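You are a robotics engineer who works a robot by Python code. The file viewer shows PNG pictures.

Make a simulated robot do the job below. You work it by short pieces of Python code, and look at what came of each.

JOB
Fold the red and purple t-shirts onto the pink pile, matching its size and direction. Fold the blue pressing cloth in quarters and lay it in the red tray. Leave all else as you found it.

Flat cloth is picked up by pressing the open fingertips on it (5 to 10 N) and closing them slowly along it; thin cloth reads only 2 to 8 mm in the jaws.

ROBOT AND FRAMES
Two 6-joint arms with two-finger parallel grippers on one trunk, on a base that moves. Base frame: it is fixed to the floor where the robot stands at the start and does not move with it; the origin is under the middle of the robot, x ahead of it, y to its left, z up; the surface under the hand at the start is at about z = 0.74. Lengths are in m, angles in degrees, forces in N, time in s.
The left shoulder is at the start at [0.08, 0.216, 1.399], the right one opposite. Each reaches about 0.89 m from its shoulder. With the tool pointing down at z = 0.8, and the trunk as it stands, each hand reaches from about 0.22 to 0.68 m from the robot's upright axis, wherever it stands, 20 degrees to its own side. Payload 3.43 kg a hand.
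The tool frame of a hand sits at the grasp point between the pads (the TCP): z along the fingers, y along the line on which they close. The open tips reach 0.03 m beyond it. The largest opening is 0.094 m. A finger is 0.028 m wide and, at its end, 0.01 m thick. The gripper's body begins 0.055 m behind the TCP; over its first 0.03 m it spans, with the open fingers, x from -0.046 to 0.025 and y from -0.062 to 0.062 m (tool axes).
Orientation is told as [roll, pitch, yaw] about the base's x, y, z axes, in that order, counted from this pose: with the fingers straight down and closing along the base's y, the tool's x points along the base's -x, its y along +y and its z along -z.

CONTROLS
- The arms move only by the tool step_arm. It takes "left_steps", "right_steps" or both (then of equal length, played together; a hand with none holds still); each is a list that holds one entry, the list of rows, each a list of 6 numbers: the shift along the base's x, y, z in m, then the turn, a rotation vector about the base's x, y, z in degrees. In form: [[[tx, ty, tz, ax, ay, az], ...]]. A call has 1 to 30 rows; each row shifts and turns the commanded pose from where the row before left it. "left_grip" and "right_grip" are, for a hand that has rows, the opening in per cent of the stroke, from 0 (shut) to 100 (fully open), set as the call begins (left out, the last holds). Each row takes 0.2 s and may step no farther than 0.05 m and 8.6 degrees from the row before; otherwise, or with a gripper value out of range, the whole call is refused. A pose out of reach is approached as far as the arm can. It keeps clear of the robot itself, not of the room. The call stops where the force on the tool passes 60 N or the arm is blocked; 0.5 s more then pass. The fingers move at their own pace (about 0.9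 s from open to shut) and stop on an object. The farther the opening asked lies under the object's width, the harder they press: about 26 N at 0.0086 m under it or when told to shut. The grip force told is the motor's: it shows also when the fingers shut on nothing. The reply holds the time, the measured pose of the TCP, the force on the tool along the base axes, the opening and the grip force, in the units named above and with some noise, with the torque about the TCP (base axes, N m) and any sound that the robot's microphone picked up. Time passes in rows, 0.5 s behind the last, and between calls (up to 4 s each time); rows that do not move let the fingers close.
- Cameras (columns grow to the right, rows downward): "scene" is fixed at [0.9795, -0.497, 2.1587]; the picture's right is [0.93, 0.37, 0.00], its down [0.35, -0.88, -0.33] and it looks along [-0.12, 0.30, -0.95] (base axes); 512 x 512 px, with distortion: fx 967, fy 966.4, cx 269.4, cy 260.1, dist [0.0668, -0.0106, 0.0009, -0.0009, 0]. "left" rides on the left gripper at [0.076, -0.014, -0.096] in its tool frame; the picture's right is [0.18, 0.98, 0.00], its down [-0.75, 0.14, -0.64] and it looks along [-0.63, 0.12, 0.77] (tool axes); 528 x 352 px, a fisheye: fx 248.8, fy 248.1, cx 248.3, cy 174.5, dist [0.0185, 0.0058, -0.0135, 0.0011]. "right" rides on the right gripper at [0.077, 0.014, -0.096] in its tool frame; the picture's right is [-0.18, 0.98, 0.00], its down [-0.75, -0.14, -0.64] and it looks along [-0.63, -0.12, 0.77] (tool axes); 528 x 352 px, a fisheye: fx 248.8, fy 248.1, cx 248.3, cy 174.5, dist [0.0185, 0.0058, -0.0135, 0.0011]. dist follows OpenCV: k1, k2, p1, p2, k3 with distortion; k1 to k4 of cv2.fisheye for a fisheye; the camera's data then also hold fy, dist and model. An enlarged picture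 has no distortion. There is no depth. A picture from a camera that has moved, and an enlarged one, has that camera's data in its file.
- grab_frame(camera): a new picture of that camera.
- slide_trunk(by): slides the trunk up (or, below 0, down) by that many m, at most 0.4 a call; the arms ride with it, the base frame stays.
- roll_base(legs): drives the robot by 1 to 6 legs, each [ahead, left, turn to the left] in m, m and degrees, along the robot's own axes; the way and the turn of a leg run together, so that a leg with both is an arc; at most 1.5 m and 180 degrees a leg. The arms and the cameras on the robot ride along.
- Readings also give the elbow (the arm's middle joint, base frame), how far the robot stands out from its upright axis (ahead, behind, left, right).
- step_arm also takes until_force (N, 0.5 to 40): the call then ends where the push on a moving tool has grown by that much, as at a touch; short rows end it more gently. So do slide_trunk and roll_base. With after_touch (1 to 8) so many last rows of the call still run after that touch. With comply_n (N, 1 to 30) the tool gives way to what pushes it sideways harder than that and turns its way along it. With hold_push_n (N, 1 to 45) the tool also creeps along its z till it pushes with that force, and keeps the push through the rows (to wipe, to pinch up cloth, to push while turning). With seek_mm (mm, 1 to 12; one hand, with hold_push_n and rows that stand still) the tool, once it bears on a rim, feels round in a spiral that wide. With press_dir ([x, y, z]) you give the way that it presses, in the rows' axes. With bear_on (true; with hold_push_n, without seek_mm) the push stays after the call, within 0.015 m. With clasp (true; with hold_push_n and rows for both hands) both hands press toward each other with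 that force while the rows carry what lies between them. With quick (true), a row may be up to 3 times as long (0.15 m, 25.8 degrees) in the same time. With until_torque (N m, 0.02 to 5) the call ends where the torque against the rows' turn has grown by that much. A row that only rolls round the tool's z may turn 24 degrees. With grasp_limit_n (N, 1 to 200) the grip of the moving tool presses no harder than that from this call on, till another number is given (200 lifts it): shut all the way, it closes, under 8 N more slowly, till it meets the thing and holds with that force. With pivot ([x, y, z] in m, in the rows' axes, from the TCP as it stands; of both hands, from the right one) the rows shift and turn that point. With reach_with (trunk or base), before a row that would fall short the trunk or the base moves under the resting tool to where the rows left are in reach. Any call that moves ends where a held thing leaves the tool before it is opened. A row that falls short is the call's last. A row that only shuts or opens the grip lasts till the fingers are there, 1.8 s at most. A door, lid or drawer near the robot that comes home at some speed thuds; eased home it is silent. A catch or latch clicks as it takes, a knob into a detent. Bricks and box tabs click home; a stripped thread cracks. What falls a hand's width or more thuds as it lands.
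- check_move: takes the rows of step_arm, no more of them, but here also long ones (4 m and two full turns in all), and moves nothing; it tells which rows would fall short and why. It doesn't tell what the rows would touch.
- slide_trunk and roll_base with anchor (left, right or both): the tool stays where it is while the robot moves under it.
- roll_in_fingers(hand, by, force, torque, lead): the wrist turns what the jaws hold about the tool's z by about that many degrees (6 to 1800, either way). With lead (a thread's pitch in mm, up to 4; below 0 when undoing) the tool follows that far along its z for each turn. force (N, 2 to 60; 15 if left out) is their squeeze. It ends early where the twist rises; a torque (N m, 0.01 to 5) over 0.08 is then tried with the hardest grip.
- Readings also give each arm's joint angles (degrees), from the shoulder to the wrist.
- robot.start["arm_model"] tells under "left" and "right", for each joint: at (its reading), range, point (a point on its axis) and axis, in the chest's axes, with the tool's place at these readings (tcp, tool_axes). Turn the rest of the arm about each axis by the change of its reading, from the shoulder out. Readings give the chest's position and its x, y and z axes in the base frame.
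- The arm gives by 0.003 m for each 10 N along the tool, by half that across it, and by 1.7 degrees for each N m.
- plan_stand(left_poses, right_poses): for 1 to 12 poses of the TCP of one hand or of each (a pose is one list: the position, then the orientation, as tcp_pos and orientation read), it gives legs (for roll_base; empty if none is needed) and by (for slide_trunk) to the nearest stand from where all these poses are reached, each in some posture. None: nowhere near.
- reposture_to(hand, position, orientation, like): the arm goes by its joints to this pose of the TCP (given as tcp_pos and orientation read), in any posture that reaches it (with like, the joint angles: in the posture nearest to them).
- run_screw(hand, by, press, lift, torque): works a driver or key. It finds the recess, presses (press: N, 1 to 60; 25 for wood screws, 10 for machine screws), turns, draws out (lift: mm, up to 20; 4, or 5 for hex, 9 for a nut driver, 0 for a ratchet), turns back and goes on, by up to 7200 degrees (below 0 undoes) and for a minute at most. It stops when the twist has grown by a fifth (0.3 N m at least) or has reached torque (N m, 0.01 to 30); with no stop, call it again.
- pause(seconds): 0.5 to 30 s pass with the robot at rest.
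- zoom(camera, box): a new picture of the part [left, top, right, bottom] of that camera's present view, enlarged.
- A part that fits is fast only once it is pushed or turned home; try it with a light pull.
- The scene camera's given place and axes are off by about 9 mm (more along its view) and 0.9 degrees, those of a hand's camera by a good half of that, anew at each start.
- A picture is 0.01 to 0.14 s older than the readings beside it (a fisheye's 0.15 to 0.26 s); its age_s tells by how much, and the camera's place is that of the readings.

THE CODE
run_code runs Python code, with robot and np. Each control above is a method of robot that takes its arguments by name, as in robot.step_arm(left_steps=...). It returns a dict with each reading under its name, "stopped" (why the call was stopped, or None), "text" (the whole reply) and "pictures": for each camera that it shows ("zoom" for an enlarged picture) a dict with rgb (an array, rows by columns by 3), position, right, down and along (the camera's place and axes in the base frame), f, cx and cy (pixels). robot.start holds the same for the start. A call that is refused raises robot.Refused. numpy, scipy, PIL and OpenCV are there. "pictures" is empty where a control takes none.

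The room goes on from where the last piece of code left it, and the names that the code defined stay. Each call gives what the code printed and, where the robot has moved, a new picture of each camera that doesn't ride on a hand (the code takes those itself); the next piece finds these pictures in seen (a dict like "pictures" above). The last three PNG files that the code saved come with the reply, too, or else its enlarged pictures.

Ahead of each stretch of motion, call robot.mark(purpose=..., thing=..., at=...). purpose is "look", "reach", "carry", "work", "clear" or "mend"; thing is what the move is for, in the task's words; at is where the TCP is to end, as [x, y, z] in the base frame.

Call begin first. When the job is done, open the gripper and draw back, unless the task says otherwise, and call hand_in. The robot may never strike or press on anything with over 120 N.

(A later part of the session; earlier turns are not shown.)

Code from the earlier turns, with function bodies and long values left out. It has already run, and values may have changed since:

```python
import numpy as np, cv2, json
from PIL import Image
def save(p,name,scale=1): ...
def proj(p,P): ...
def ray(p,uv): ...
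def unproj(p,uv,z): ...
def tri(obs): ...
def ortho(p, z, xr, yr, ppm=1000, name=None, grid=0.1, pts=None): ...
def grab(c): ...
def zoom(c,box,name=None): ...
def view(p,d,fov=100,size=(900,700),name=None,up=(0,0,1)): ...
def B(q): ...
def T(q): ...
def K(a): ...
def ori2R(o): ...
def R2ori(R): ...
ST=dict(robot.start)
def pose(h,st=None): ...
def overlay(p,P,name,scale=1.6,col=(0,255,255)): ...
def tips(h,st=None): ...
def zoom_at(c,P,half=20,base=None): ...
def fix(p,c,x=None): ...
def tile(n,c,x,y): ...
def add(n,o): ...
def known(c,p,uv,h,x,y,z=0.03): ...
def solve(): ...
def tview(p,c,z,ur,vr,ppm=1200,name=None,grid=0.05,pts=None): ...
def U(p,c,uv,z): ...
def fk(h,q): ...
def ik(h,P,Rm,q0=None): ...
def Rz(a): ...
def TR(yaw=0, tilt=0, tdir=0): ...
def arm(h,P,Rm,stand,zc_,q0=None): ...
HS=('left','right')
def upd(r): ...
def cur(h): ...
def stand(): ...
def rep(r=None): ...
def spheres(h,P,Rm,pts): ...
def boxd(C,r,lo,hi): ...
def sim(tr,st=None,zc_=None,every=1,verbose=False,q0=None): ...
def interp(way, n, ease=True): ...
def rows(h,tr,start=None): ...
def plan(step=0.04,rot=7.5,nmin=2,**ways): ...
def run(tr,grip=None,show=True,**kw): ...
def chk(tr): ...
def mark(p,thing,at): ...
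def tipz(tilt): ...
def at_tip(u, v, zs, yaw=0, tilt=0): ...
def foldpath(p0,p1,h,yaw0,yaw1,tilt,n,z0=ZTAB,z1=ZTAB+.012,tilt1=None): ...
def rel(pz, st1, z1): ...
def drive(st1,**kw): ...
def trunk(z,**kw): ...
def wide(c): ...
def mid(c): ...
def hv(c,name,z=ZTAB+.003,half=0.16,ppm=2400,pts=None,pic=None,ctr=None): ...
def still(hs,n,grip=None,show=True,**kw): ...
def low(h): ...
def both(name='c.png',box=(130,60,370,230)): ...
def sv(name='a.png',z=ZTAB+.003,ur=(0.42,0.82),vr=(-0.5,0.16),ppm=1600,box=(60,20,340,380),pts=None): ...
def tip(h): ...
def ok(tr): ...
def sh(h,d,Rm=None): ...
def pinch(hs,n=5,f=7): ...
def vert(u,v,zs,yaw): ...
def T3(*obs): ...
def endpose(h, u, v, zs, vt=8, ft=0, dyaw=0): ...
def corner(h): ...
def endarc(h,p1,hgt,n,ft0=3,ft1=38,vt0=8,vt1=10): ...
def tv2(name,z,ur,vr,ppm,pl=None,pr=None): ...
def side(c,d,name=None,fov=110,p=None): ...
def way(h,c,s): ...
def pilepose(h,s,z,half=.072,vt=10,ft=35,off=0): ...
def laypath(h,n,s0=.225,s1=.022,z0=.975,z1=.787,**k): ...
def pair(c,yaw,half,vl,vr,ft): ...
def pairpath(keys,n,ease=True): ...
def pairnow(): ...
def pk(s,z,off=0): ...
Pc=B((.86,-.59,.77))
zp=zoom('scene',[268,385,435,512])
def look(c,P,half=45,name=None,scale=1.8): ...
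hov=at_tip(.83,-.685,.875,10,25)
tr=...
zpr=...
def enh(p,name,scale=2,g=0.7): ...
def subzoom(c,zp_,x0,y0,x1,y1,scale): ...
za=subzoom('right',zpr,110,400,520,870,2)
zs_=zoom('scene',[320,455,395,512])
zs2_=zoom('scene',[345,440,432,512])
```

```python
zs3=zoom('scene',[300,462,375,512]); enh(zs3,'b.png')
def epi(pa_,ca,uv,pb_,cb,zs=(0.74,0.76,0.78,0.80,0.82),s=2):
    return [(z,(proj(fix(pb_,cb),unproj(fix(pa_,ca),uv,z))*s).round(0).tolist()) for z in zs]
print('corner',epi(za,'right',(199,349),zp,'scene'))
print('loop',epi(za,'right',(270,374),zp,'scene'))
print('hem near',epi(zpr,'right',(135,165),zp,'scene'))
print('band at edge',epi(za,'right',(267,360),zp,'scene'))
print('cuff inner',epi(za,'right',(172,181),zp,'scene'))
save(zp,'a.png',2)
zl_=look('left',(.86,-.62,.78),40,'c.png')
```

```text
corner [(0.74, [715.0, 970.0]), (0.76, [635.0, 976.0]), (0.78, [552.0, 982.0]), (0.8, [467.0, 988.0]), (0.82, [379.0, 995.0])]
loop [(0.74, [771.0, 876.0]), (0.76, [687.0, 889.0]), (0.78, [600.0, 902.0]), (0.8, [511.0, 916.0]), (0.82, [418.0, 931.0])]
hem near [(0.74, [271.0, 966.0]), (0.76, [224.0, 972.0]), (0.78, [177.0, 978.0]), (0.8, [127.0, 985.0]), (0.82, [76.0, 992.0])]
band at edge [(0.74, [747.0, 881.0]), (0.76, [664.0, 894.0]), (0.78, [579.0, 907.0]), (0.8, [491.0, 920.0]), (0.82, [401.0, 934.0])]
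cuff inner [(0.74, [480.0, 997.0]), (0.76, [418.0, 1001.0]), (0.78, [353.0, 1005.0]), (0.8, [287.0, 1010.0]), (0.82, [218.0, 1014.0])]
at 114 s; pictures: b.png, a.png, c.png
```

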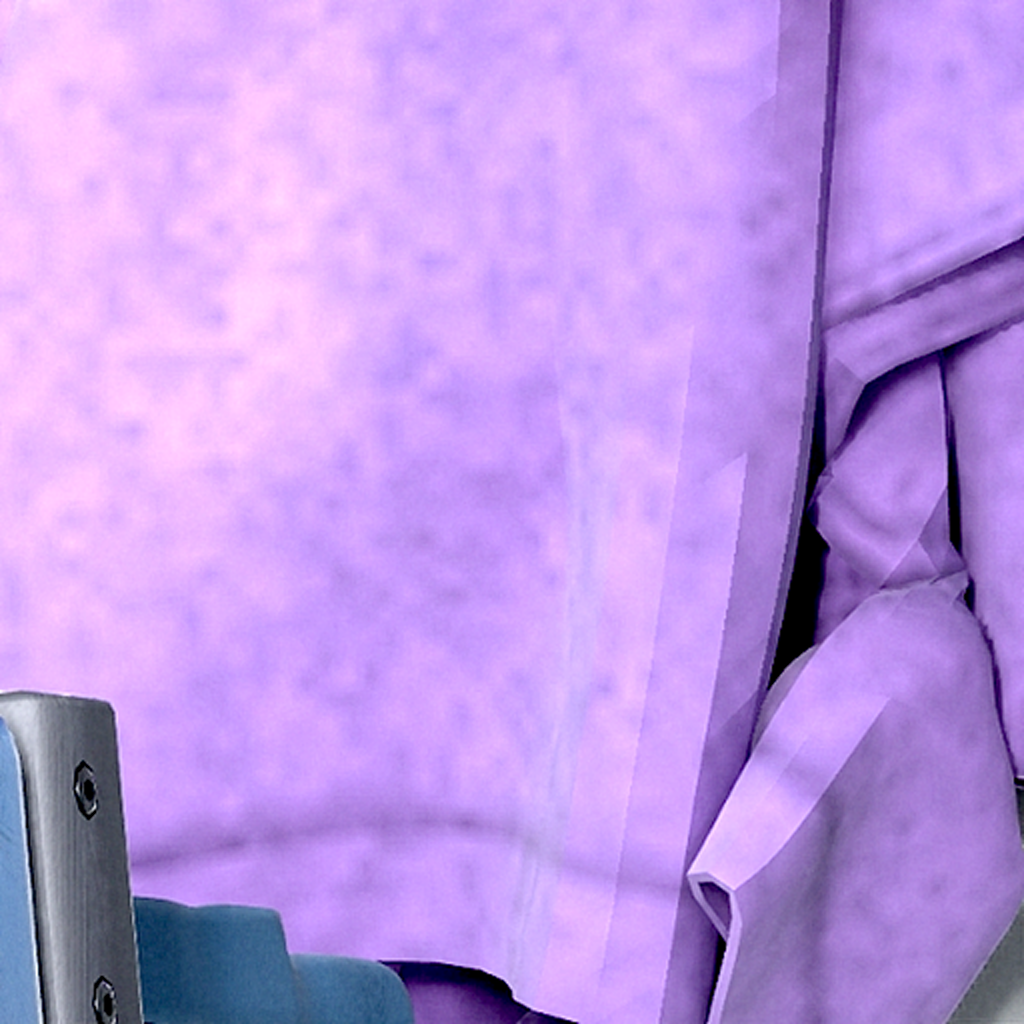

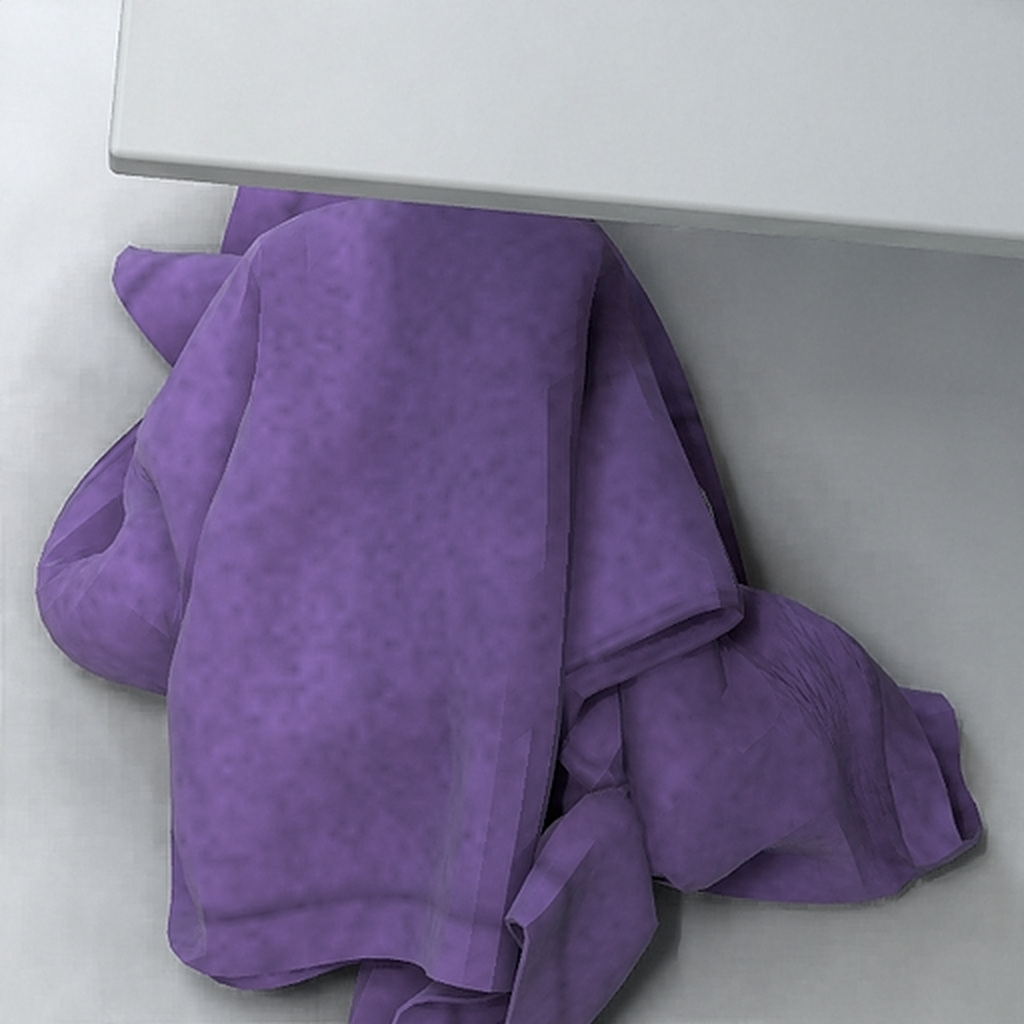

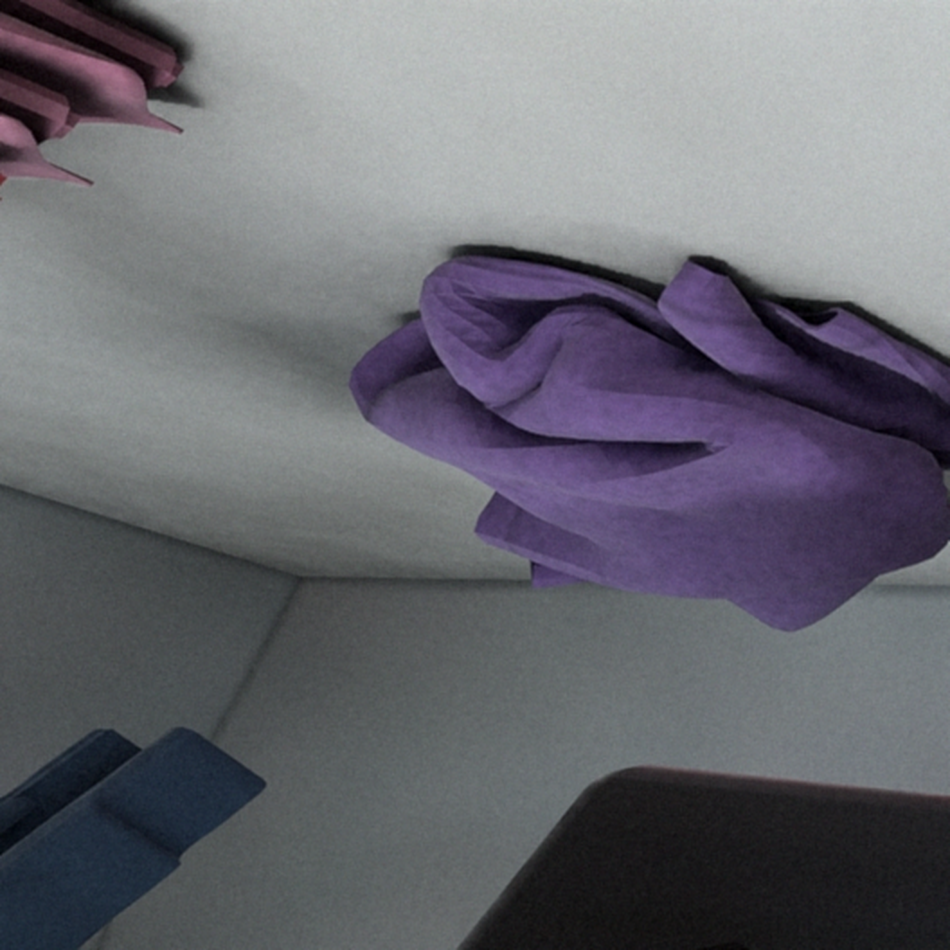

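```python
print('corner',T3((za,'right',(199,349)),(zp,'scene',(246,495)),(zl_,'left',K((475,532)))))
print('loop',T3((za,'right',(270,374)),(zp,'scene',(254,459)),(zl_,'left',K((532,586)))))
for uv in [(437,420),(440,300),(432,200),(410,60)]:
    print(uv,[(z,(proj(fix(zp,'scene'),unproj(fix(za,'right'),(uv[0]/2,uv[1]/2),z))*2).round(0).tolist(),U(za,'right',(uv[0]/2,uv[1]/2),z).round(3).tolist()) for z in(.765,.775,.785)])
for uv in [(365,520),(400,620)]:
    print('cuff',uv,[(z,(proj(fix(zp,'scene'),unproj(fix(za,'right'),(uv[0]/2,uv[1]/2),z))*2).round(0).tolist(),U(za,'right',(uv[0]/2,uv[1]/2),z).round(3).tolist()) for z in(.76,.77,.78)])
```

```text
corner (array([ 0.8768, -0.6515,  0.7942]), array([0.0027, 0.0034, 0.0057]))
loop (array([ 0.8818, -0.6353,  0.8052]), array([0.0032, 0.0004, 0.0033]))
(437, 420) [(0.765, [439.0, 957.0], [0.869, -0.642, 0.765]), (0.775, [405.0, 961.0], [0.862, -0.645, 0.775]), (0.785, [371.0, 965.0], [0.854, -0.647, 0.785])]
(440, 300) [(0.765, [377.0, 956.0], [0.855, -0.644, 0.765]), (0.775, [346.0, 960.0], [0.848, -0.646, 0.775]), (0.785, [314.0, 964.0], [0.841, -0.648, 0.785])]
(432, 200) [(0.765, [329.0, 960.0], [0.845, -0.645, 0.765]), (0.775, [300.0, 964.0], [0.838, -0.648, 0.775]), (0.785, [270.0, 968.0], [0.832, -0.65, 0.785])]
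(410, 60) [(0.765, [268.0, 970.0], [0.832, -0.649, 0.765]), (0.775, [242.0, 974.0], [0.826, -0.651, 0.775]), (0.785, [215.0, 977.0], [0.82, -0.653, 0.785])]
cuff (365, 520) [(0.76, [510.0, 993.0], [0.886, -0.648, 0.76]), (0.77, [474.0, 995.0], [0.878, -0.65, 0.77]), (0.78, [438.0, 998.0], [0.869, -0.652, 0.78])]
cuff (400, 620) [(0.76, [579.0, 974.0], [0.901, -0.643, 0.76]), (0.77, [540.0, 977.0], [0.892, -0.645, 0.77]), (0.78, [500.0, 981.0], [0.883, -0.647, 0.78])]
at 114 s; pictures: none, as the robot has not moved
```

```python
g=at_tip(.851,-.633,.769,0,25)
tr=plan(step=.03,right=[at_tip(.845,-.64,.81,2,25),g])
if ok(tr):
    mark('reach','purple t-shirt',g[0]); run(tr,grip=46)
    save(zoom('right',[130,50,370,240]),'a.png',1.8); zl_=look('left',(.86,-.62,.78),40,'c.png')
```

```text
5 rows 0.03 3.1 {'err': 0.0, 'shelf': 0.062, 'table': 0.094, 'arms': 0.336, 'lim': 2.14} every row is in reach
left [ 0.5605 -0.0596  0.903 ] dir [ 0.39 -0.15 -0.91] y [ 0.35  0.94 -0.  ] w 0.0355 gf 0.1 F [ 1.5  0.3 -0.7]
right [ 0.8502 -0.6326  0.8013] dir [ 0.43 -0.   -0.9 ] y [0. 1. 0.] w 0.043 gf 0.0 F [ 1.6 -0.7  0.4]
stand [  0.183  -0.166 -12.2  ] 1.3 t 115.2
at 115 s; pictures: scene, a.png, c.png
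```

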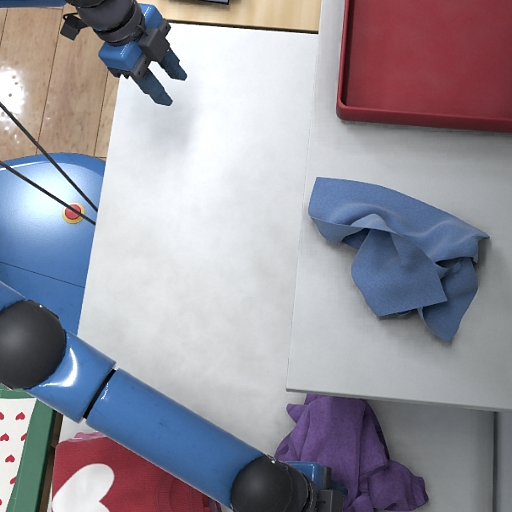

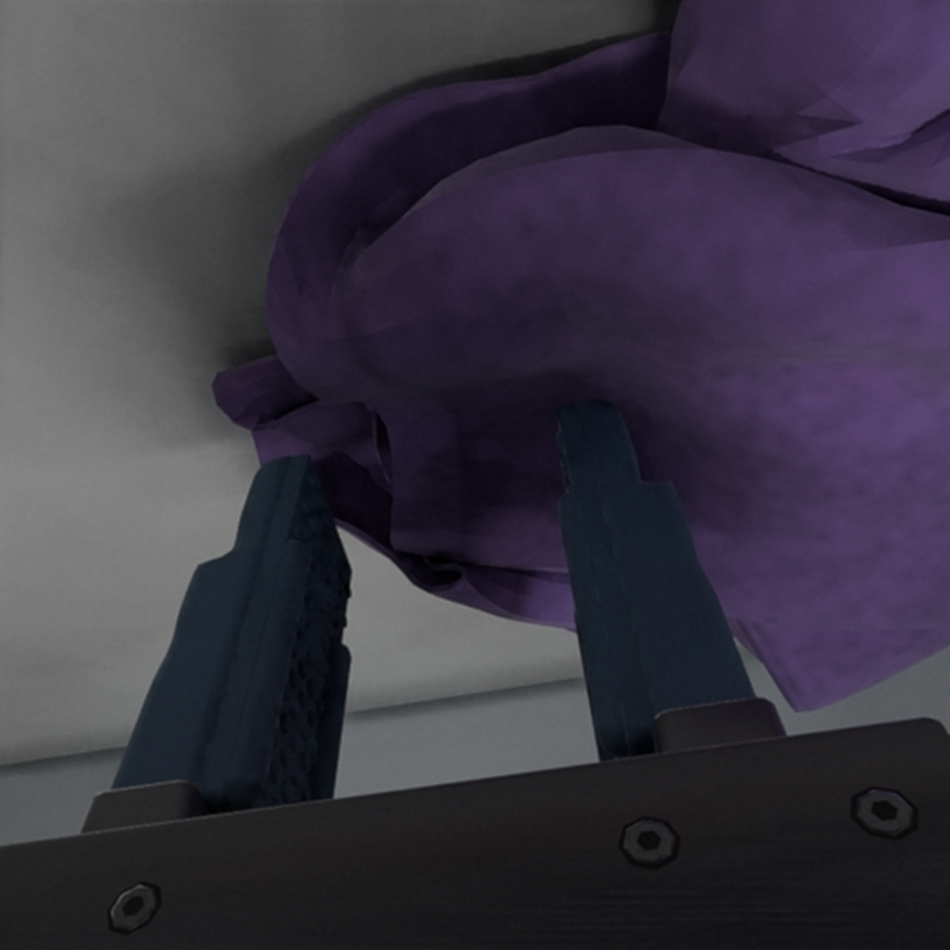

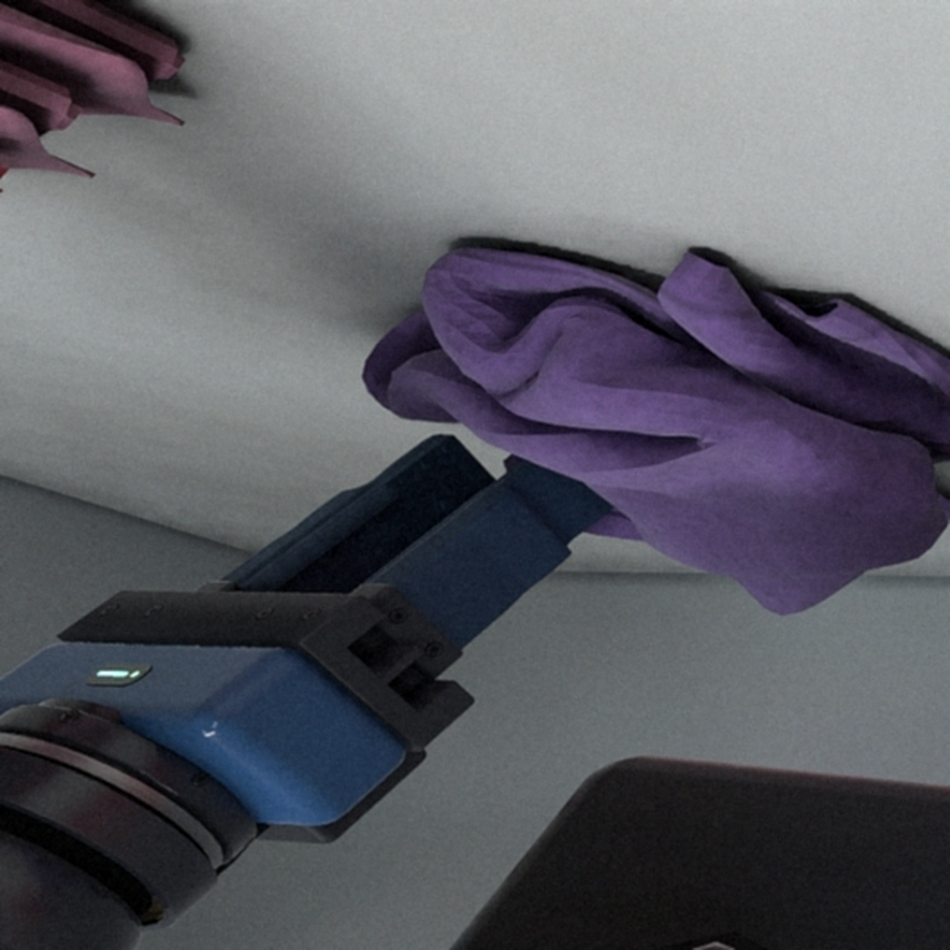

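```python
run({'right':[sh('right',(0.002,0,-.006)),sh('right',(0.002,0,-.006))]},show=False)
still(['right'],3,grip=0)
save(zoom('right',[130,50,370,240]),'a.png',1.8)
if ST['right_width']>0.001:
    mark('work','purple t-shirt',cur('right')[0]+np.array([0,0,.06]))
    run(plan(step=.025,right=[sh('right',(-.01,0,.06))]))
    save(zoom('right',[60,0,460,260]),'b.png',1.8); zl_=look('left',(.85,-.62,.80),50,'c.png')
```

```text
left [ 0.5608 -0.0597  0.9029] dir [ 0.39 -0.15 -0.91] y [ 0.35  0.94 -0.  ] w 0.0355 gf 0.0 F [ 1.9  0.3 -0.6]
right [ 0.8531 -0.6329  0.7953] dir [ 0.42 -0.   -0.91] y [0. 1. 0.] w 0.0021 gf 26.1 F [ 1.2 -0.4  0.1]
stand [  0.183  -0.166 -12.2  ] 1.3 t 117.7
left [ 0.5608 -0.0597  0.9029] dir [ 0.39 -0.15 -0.91] y [ 0.35  0.94 -0.  ] w 0.0355 gf 0.0 F [ 2.   0.3 -0.6]
right [ 0.8422 -0.6326  0.8547] dir [ 0.42 -0.   -0.91] y [0. 1. 0.] w 0.0021 gf 26.0 F [-0.6  2.2 -0.2]
stand [  0.183  -0.166 -12.2  ] 1.3 t 118.8
at 119 s; pictures: scene, a.png, b.png, c.png
```

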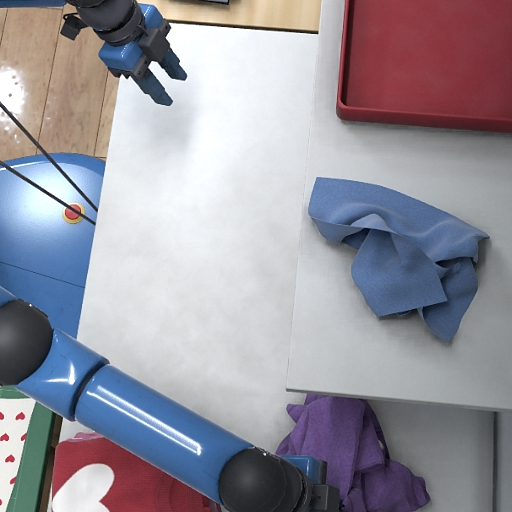

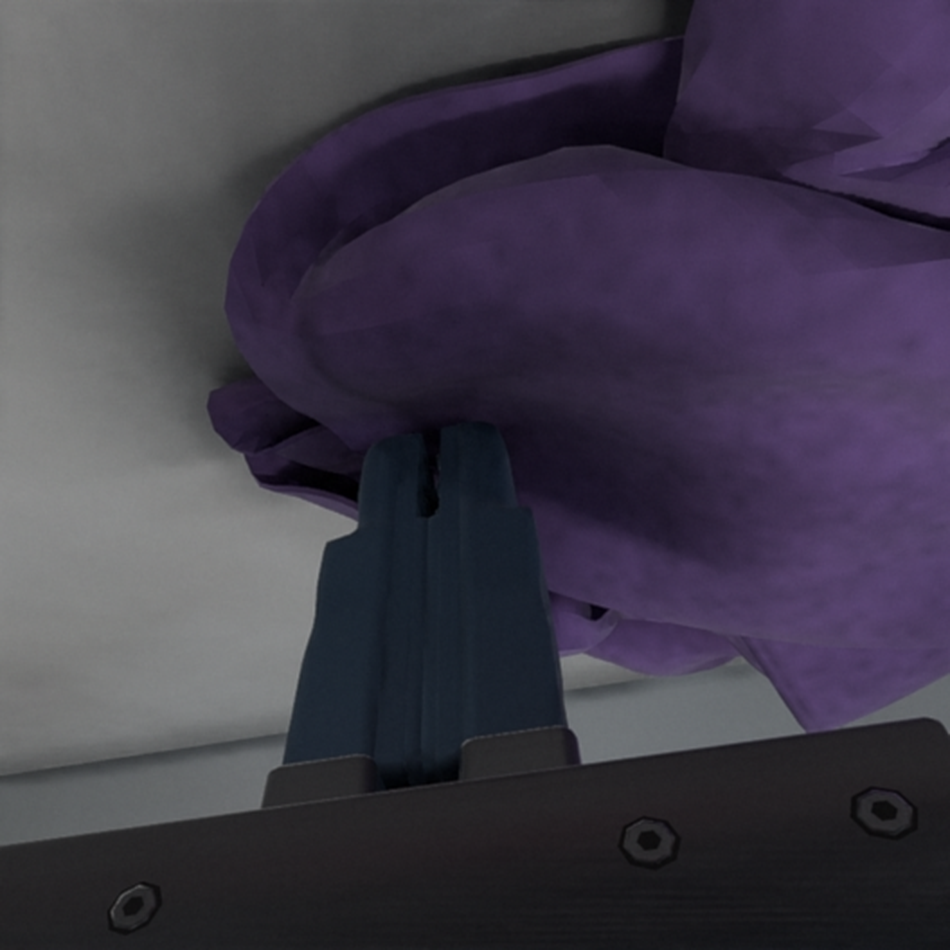

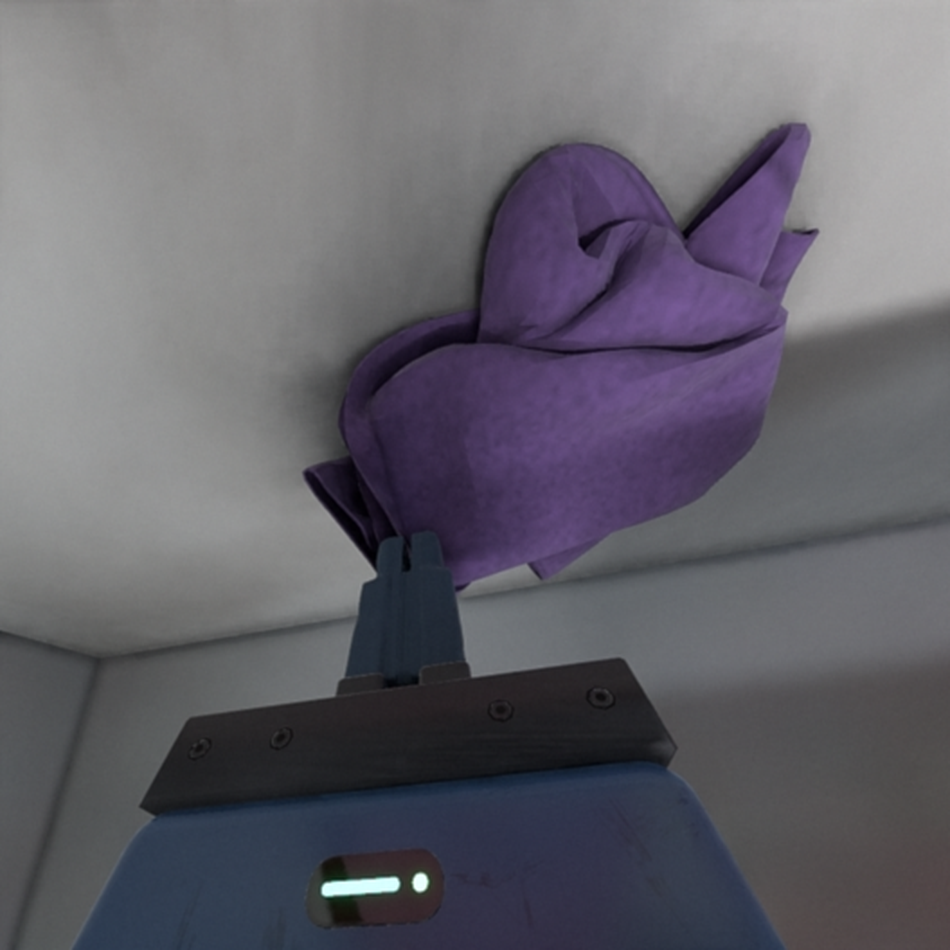

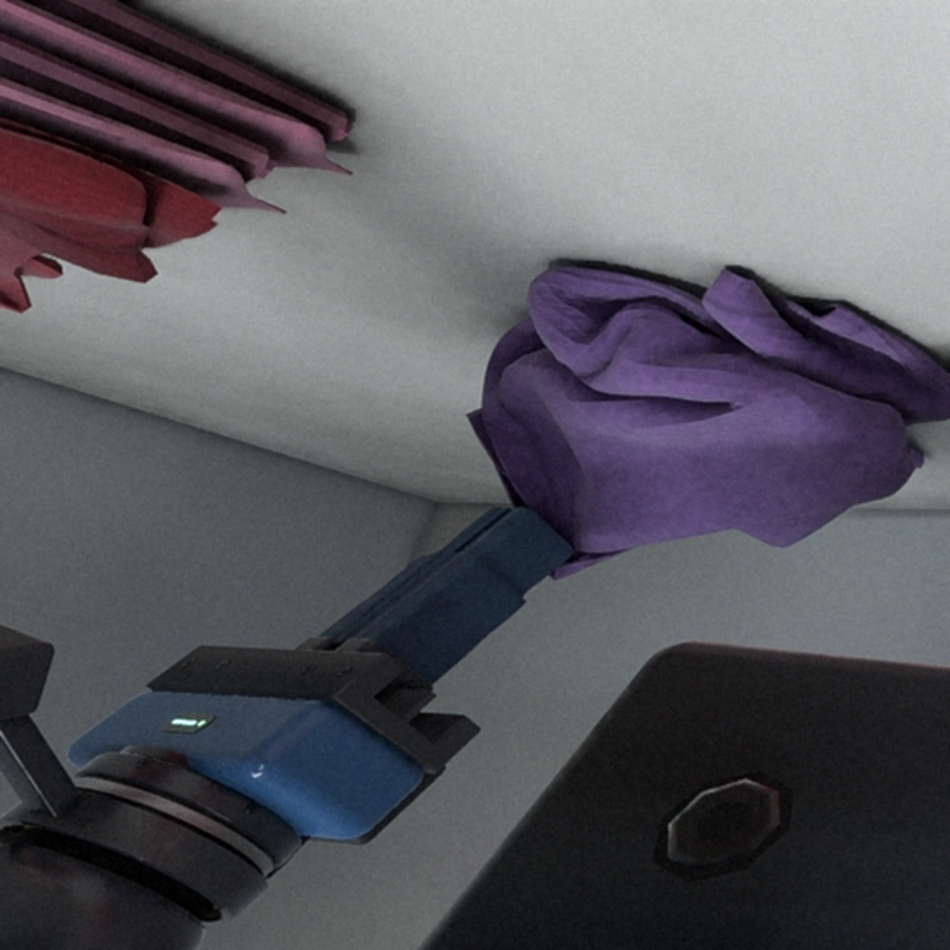

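```python
z_=look('left',(.865,-.64,.81),14); enh(z_,'a.png',1.8)
z_=zoom('right',[185,115,265,195]); enh(z_,'b.png',1.8)
z_=zoom('scene',[300,430,440,512]); enh(z_,'c.png',1.8)
```

```text
at 119 s; pictures: a.png, b.png, c.png
```

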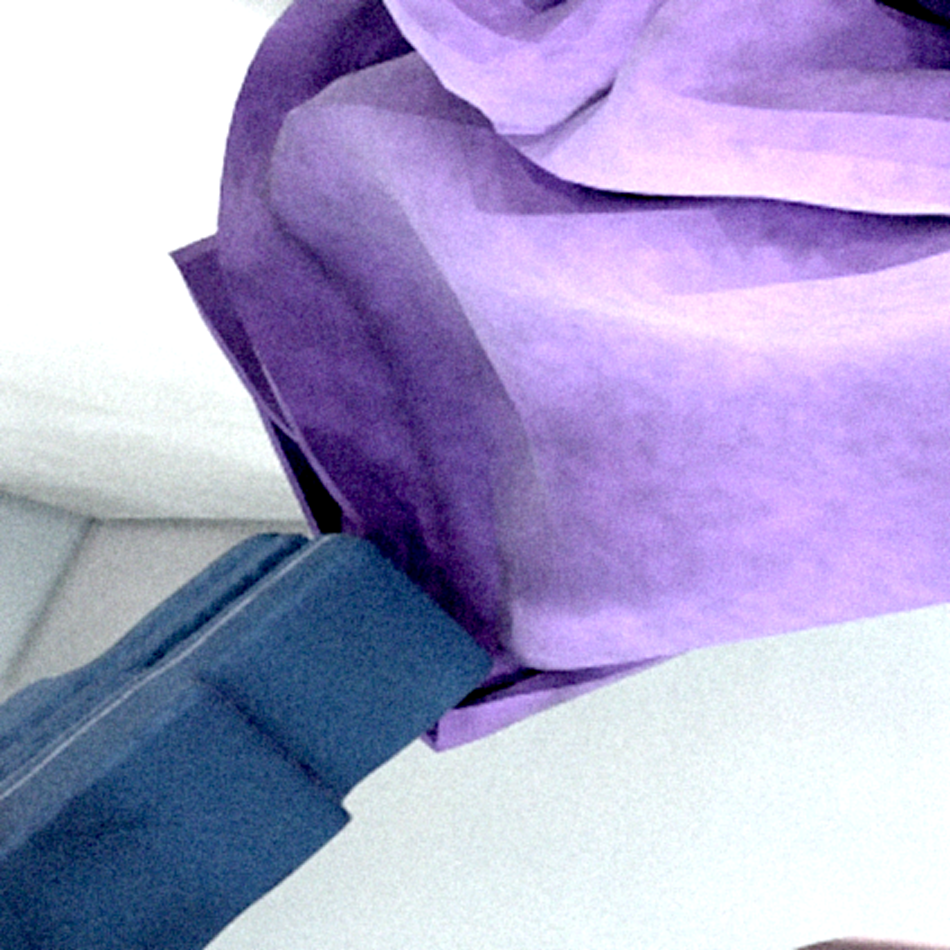

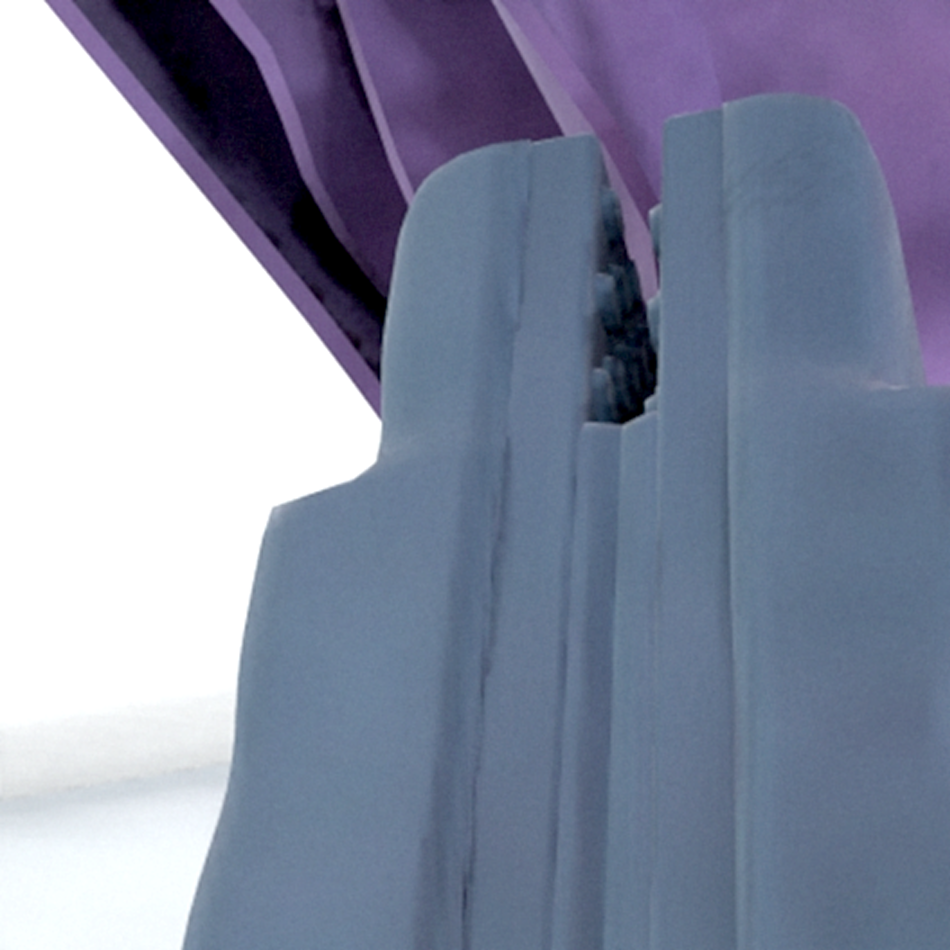

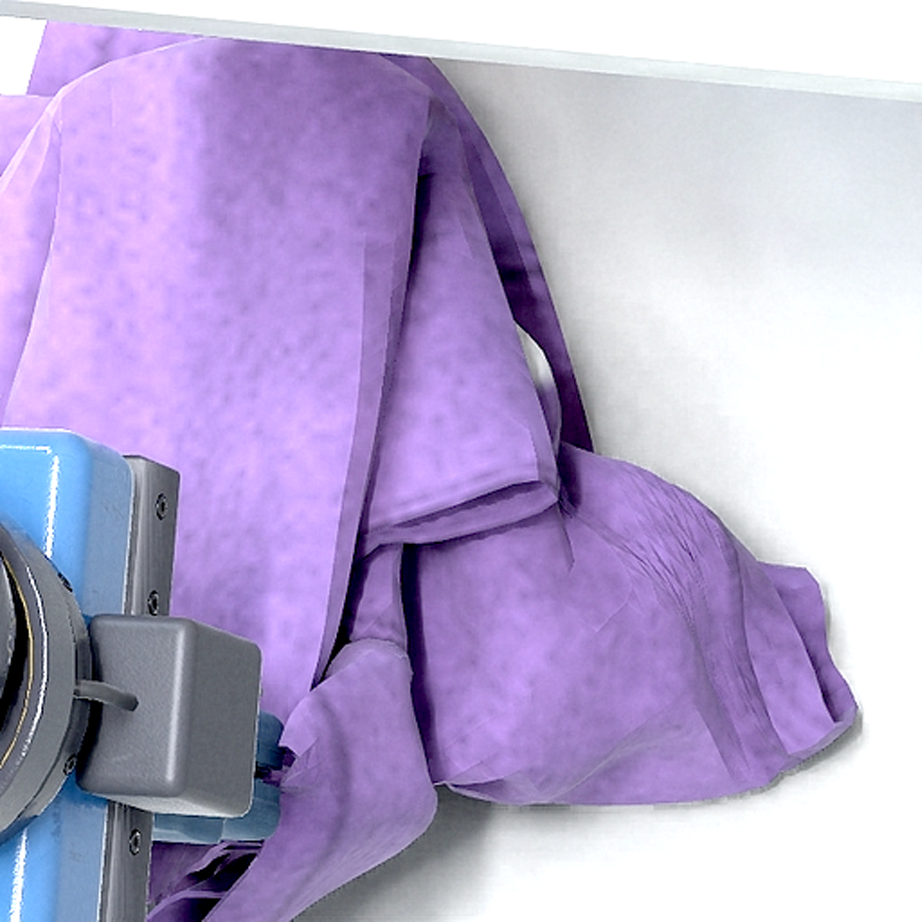

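```python
tr=plan(step=.04,right=[at_tip(.86,-.55,.80,8,38),at_tip(.85,-.38,.80,15,38),at_tip(.74,-.26,.83,20,40),at_tip(.63,-.22,.95,20,50),at_tip(.60,-.22,1.12,25,65)],left=[at_tip(.50,.06,.93,-45,40),at_tip(.47,.10,.95,-60,55)])
sim(tr,every=4,verbose=True)
if ok(tr):
    mark('work','purple t-shirt',tr['right'][-1][0]); run(tr)
    save(wide('left'),'a.png',1.8); save(wide('right'),'b.png',1.8)
```

```text
0 l q[ -5 -24 146   2 -97  -3] e0.000 sh0.206 tb0.197 r q[ 11  40  54  12 -69 -26] e0.000 sh0.044 tb0.137 arms 0.327
4 l q[  7 -26 147  10 -95 -17] e0.013 sh0.220 tb0.205 r q[  5  31  64  18 -60 -30] e0.000 sh0.026 tb0.098 arms 0.320
8 l q[ 29 -27 147  27 -99 -39] e0.028 sh0.237 tb0.214 r q[ -7  25  72  13 -62 -21] e0.000 sh0.026 tb0.098 arms 0.295
12 l q[  51  -26  147   41 -111  -59] e0.029 sh0.242 tb0.222 r q[-20  15  90   7 -66 -11] e0.000 sh0.078 tb0.109 arms 0.233
16 l q[  65  -27  147   49 -115  -73] e0.029 sh0.249 tb0.229 r q[-31   0 118   1 -73  -1] e0.000 sh0.131 tb0.158 arms 0.194
20 l q[  72  -28  147   54 -115  -81] e0.053 sh0.256 tb0.224 r q[-37  -4 139  -3 -82   3] e0.000 sh0.140 tb0.157 arms 0.166
24 l q[  75  -27  145   59 -115  -85] e0.081 sh0.264 tb0.218 r q[-37   3 147  -1 -89   0] e0.026 sh0.155 tb0.170 arms 0.165
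26 l q[  76  -26  144   61 -115  -86] e0.091 sh0.266 tb0.215 r q[-35  10 147   2 -95  -1] e0.042 sh0.167 tb0.186 arms 0.165
27 rows 0.04 4.2 {'err': 0.091, 'shelf': 0.023, 'table': 0.098, 'arms': 0.165, 'lim': 0.0} left hand would fall short: row 3, 4, 5, 6, 7, 8, 9, 10, 11, 12, 13, 14, 15, 16, 17, 18, 19, 20, 22, 23, 24, 25, 26, 27 (row 3: joint 3 at its end (1 is at the shoulder); short by 0.006 m and 1.0 degrees; the last pose is in reach with the trunk moved by -0.35 m; with reach_with the robot looks for a place from which the rows are in reach)
right hand would fall short: row 24, 25, 26, 27 (row 24: j
at 119 s; pictures: scene
```

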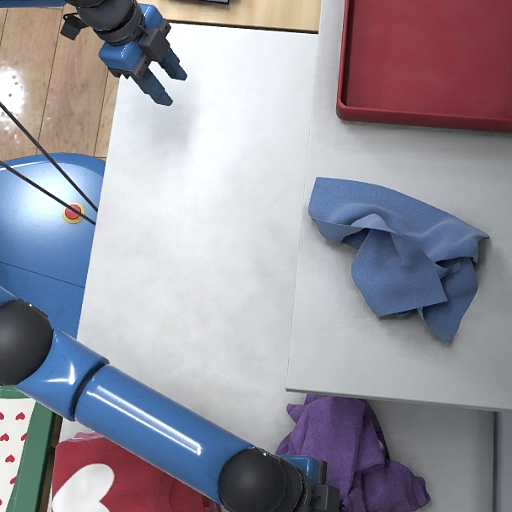

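```python
tr=plan(step=.04,right=[at_tip(.86,-.55,.80,8,38),at_tip(.85,-.42,.80,12,38),at_tip(.78,-.35,.82,14,42),at_tip(.72,-.35,.92,14,50)])
if ok(tr):
    mark('work','purple t-shirt',(.6,-.22,1.35)); r=run(tr)
    if not r['stopped']:
        r=drive((0.04,-0.15,0))
        if not r['stopped'] and 'short' not in r['text']: trunk(1.48)
    save(wide('left'),'a.png',1.8); save(wide('right'),'b.png',1.8)
```

```text
16 rows 0.039 4.4 {'err': 0.0, 'shelf': 0.023, 'table': 0.098, 'arms': 0.203, 'lim': 2.171} every row is in reach
left [ 0.5606 -0.0597  0.903 ] dir [ 0.39 -0.15 -0.91] y [ 0.35  0.94 -0.  ] w 0.0355 gf 0.0 F [ 1.8  0.7 -0.4]
right [ 0.7059 -0.354   0.9506] dir [ 0.74  0.19 -0.64] y [-0.24  0.97  0.  ] w 0.0021 gf 25.9 F [ 0.9  1.  -0.1]
stand [  0.183  -0.166 -12.2  ] 1.3 t 123.0
left [0.3871 0.0348 0.9031] dir [ 0.42 -0.06 -0.91] y [ 0.14  0.99 -0.  ] w 0.0355 gf 0.0 F [-0.4  1.4 -1.7]
right [ 0.5935 -0.2209  0.9502] dir [ 0.69  0.34 -0.64] y [-0.45  0.9  -0.  ] w 0.0021 gf 26.1 F [0.1 0.7 1.4]
stand [ 0.042 -0.15   0.1  ] 1.3 t 125.2
left [0.3877 0.0347 1.0825] dir [ 0.42 -0.06 -0.91] y [ 0.14  0.99 -0.  ] w 0.0355 gf 0.0 F [-0.4  1.2 -1.5]
right [ 0.5938 -0.2215  1.1293] dir [ 0.69  0.34 -0.64] y [-0.45  0.9  -0.  ] w 0.0021 gf 25.8 F [-0.3  1.5  0.3]
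stand [ 0.042 -0.15   0.1  ] 1.48 t 128.2
at 129 s; pictures: scene, a.png, b.png
```

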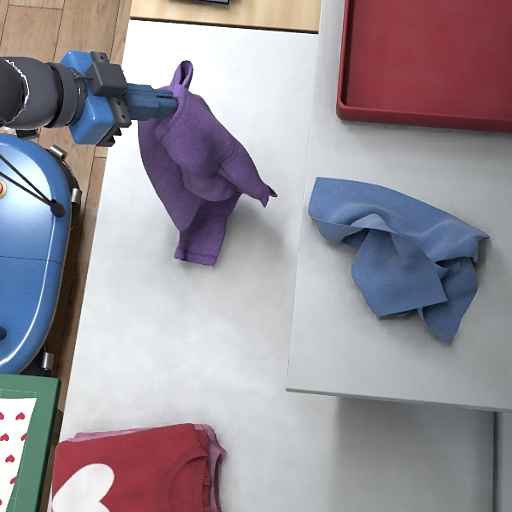

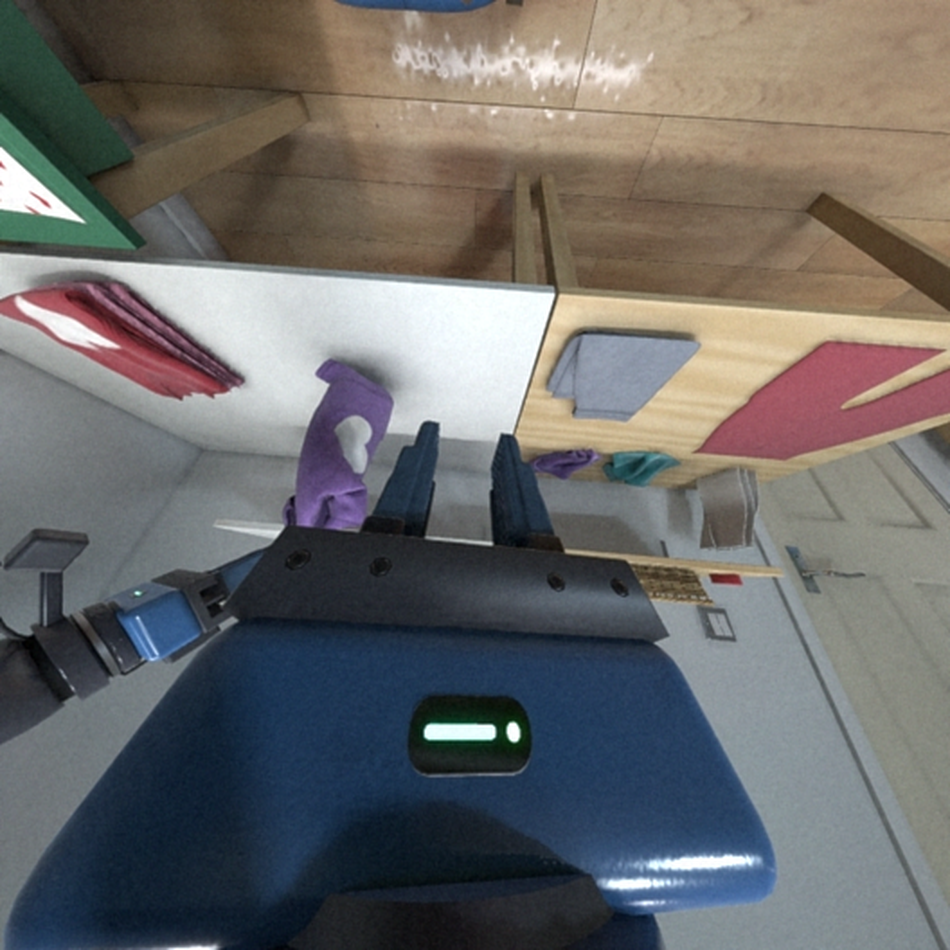

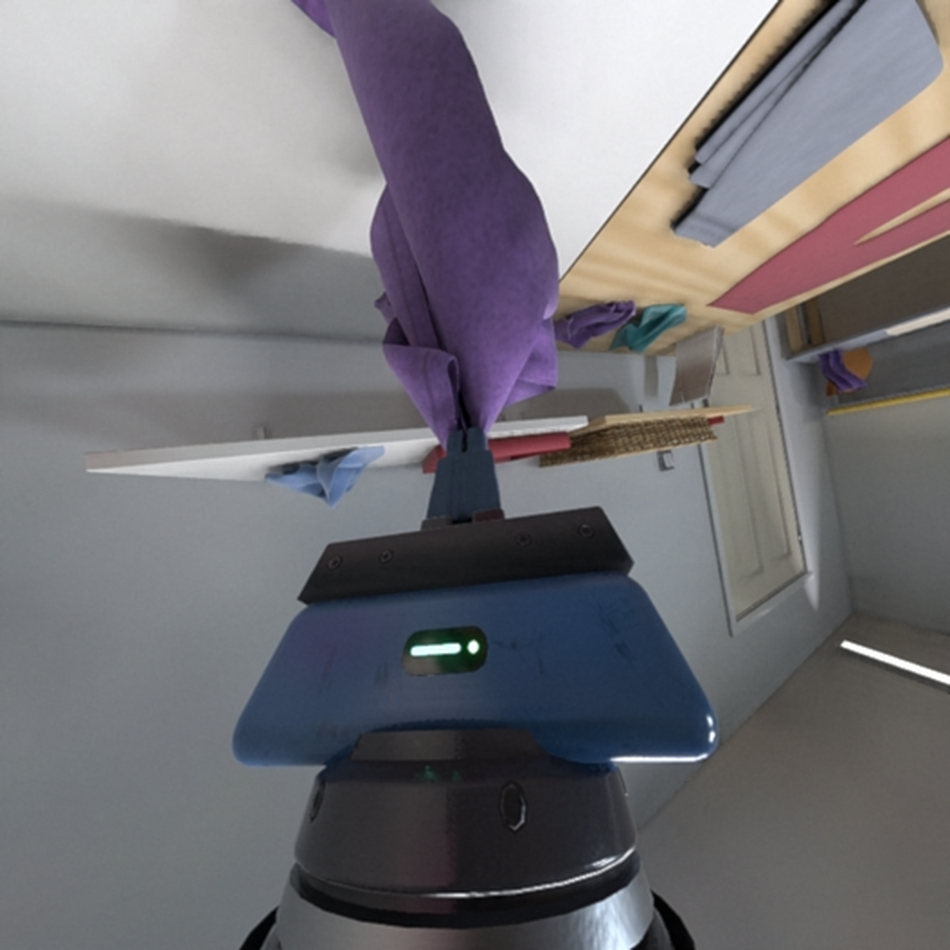

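```python
def up(c,P,half,name,scale=1.9,g=0.75):
    z=look(c,P,half); a=z['rgb'].astype(np.float32)/255; hi=np.percentile(a,90); a=np.clip(a/hi,0,1)**g
    im=cv2.resize((a*255).astype(np.uint8),None,fx=scale,fy=scale,interpolation=cv2.INTER_CUBIC)
    Image.fromarray(im[::-1,::-1].copy()).save(name); z['_s']=scale; return z
def un(z,x,y): n=z['rgb'].shape[0]; return (n-1-x/z['_s'],n-1-y/z['_s'])
zl_=up('left',(.62,-.21,.93),85,'a.png'); zr_=up('right',(.62,-.21,1.03),95,'b.png')
zs_=zoom('scene',[105,50,305,275]); enh(zs_,'c.png',1.9)
```

```text
at 129 s; pictures: a.png, b.png, c.png
```

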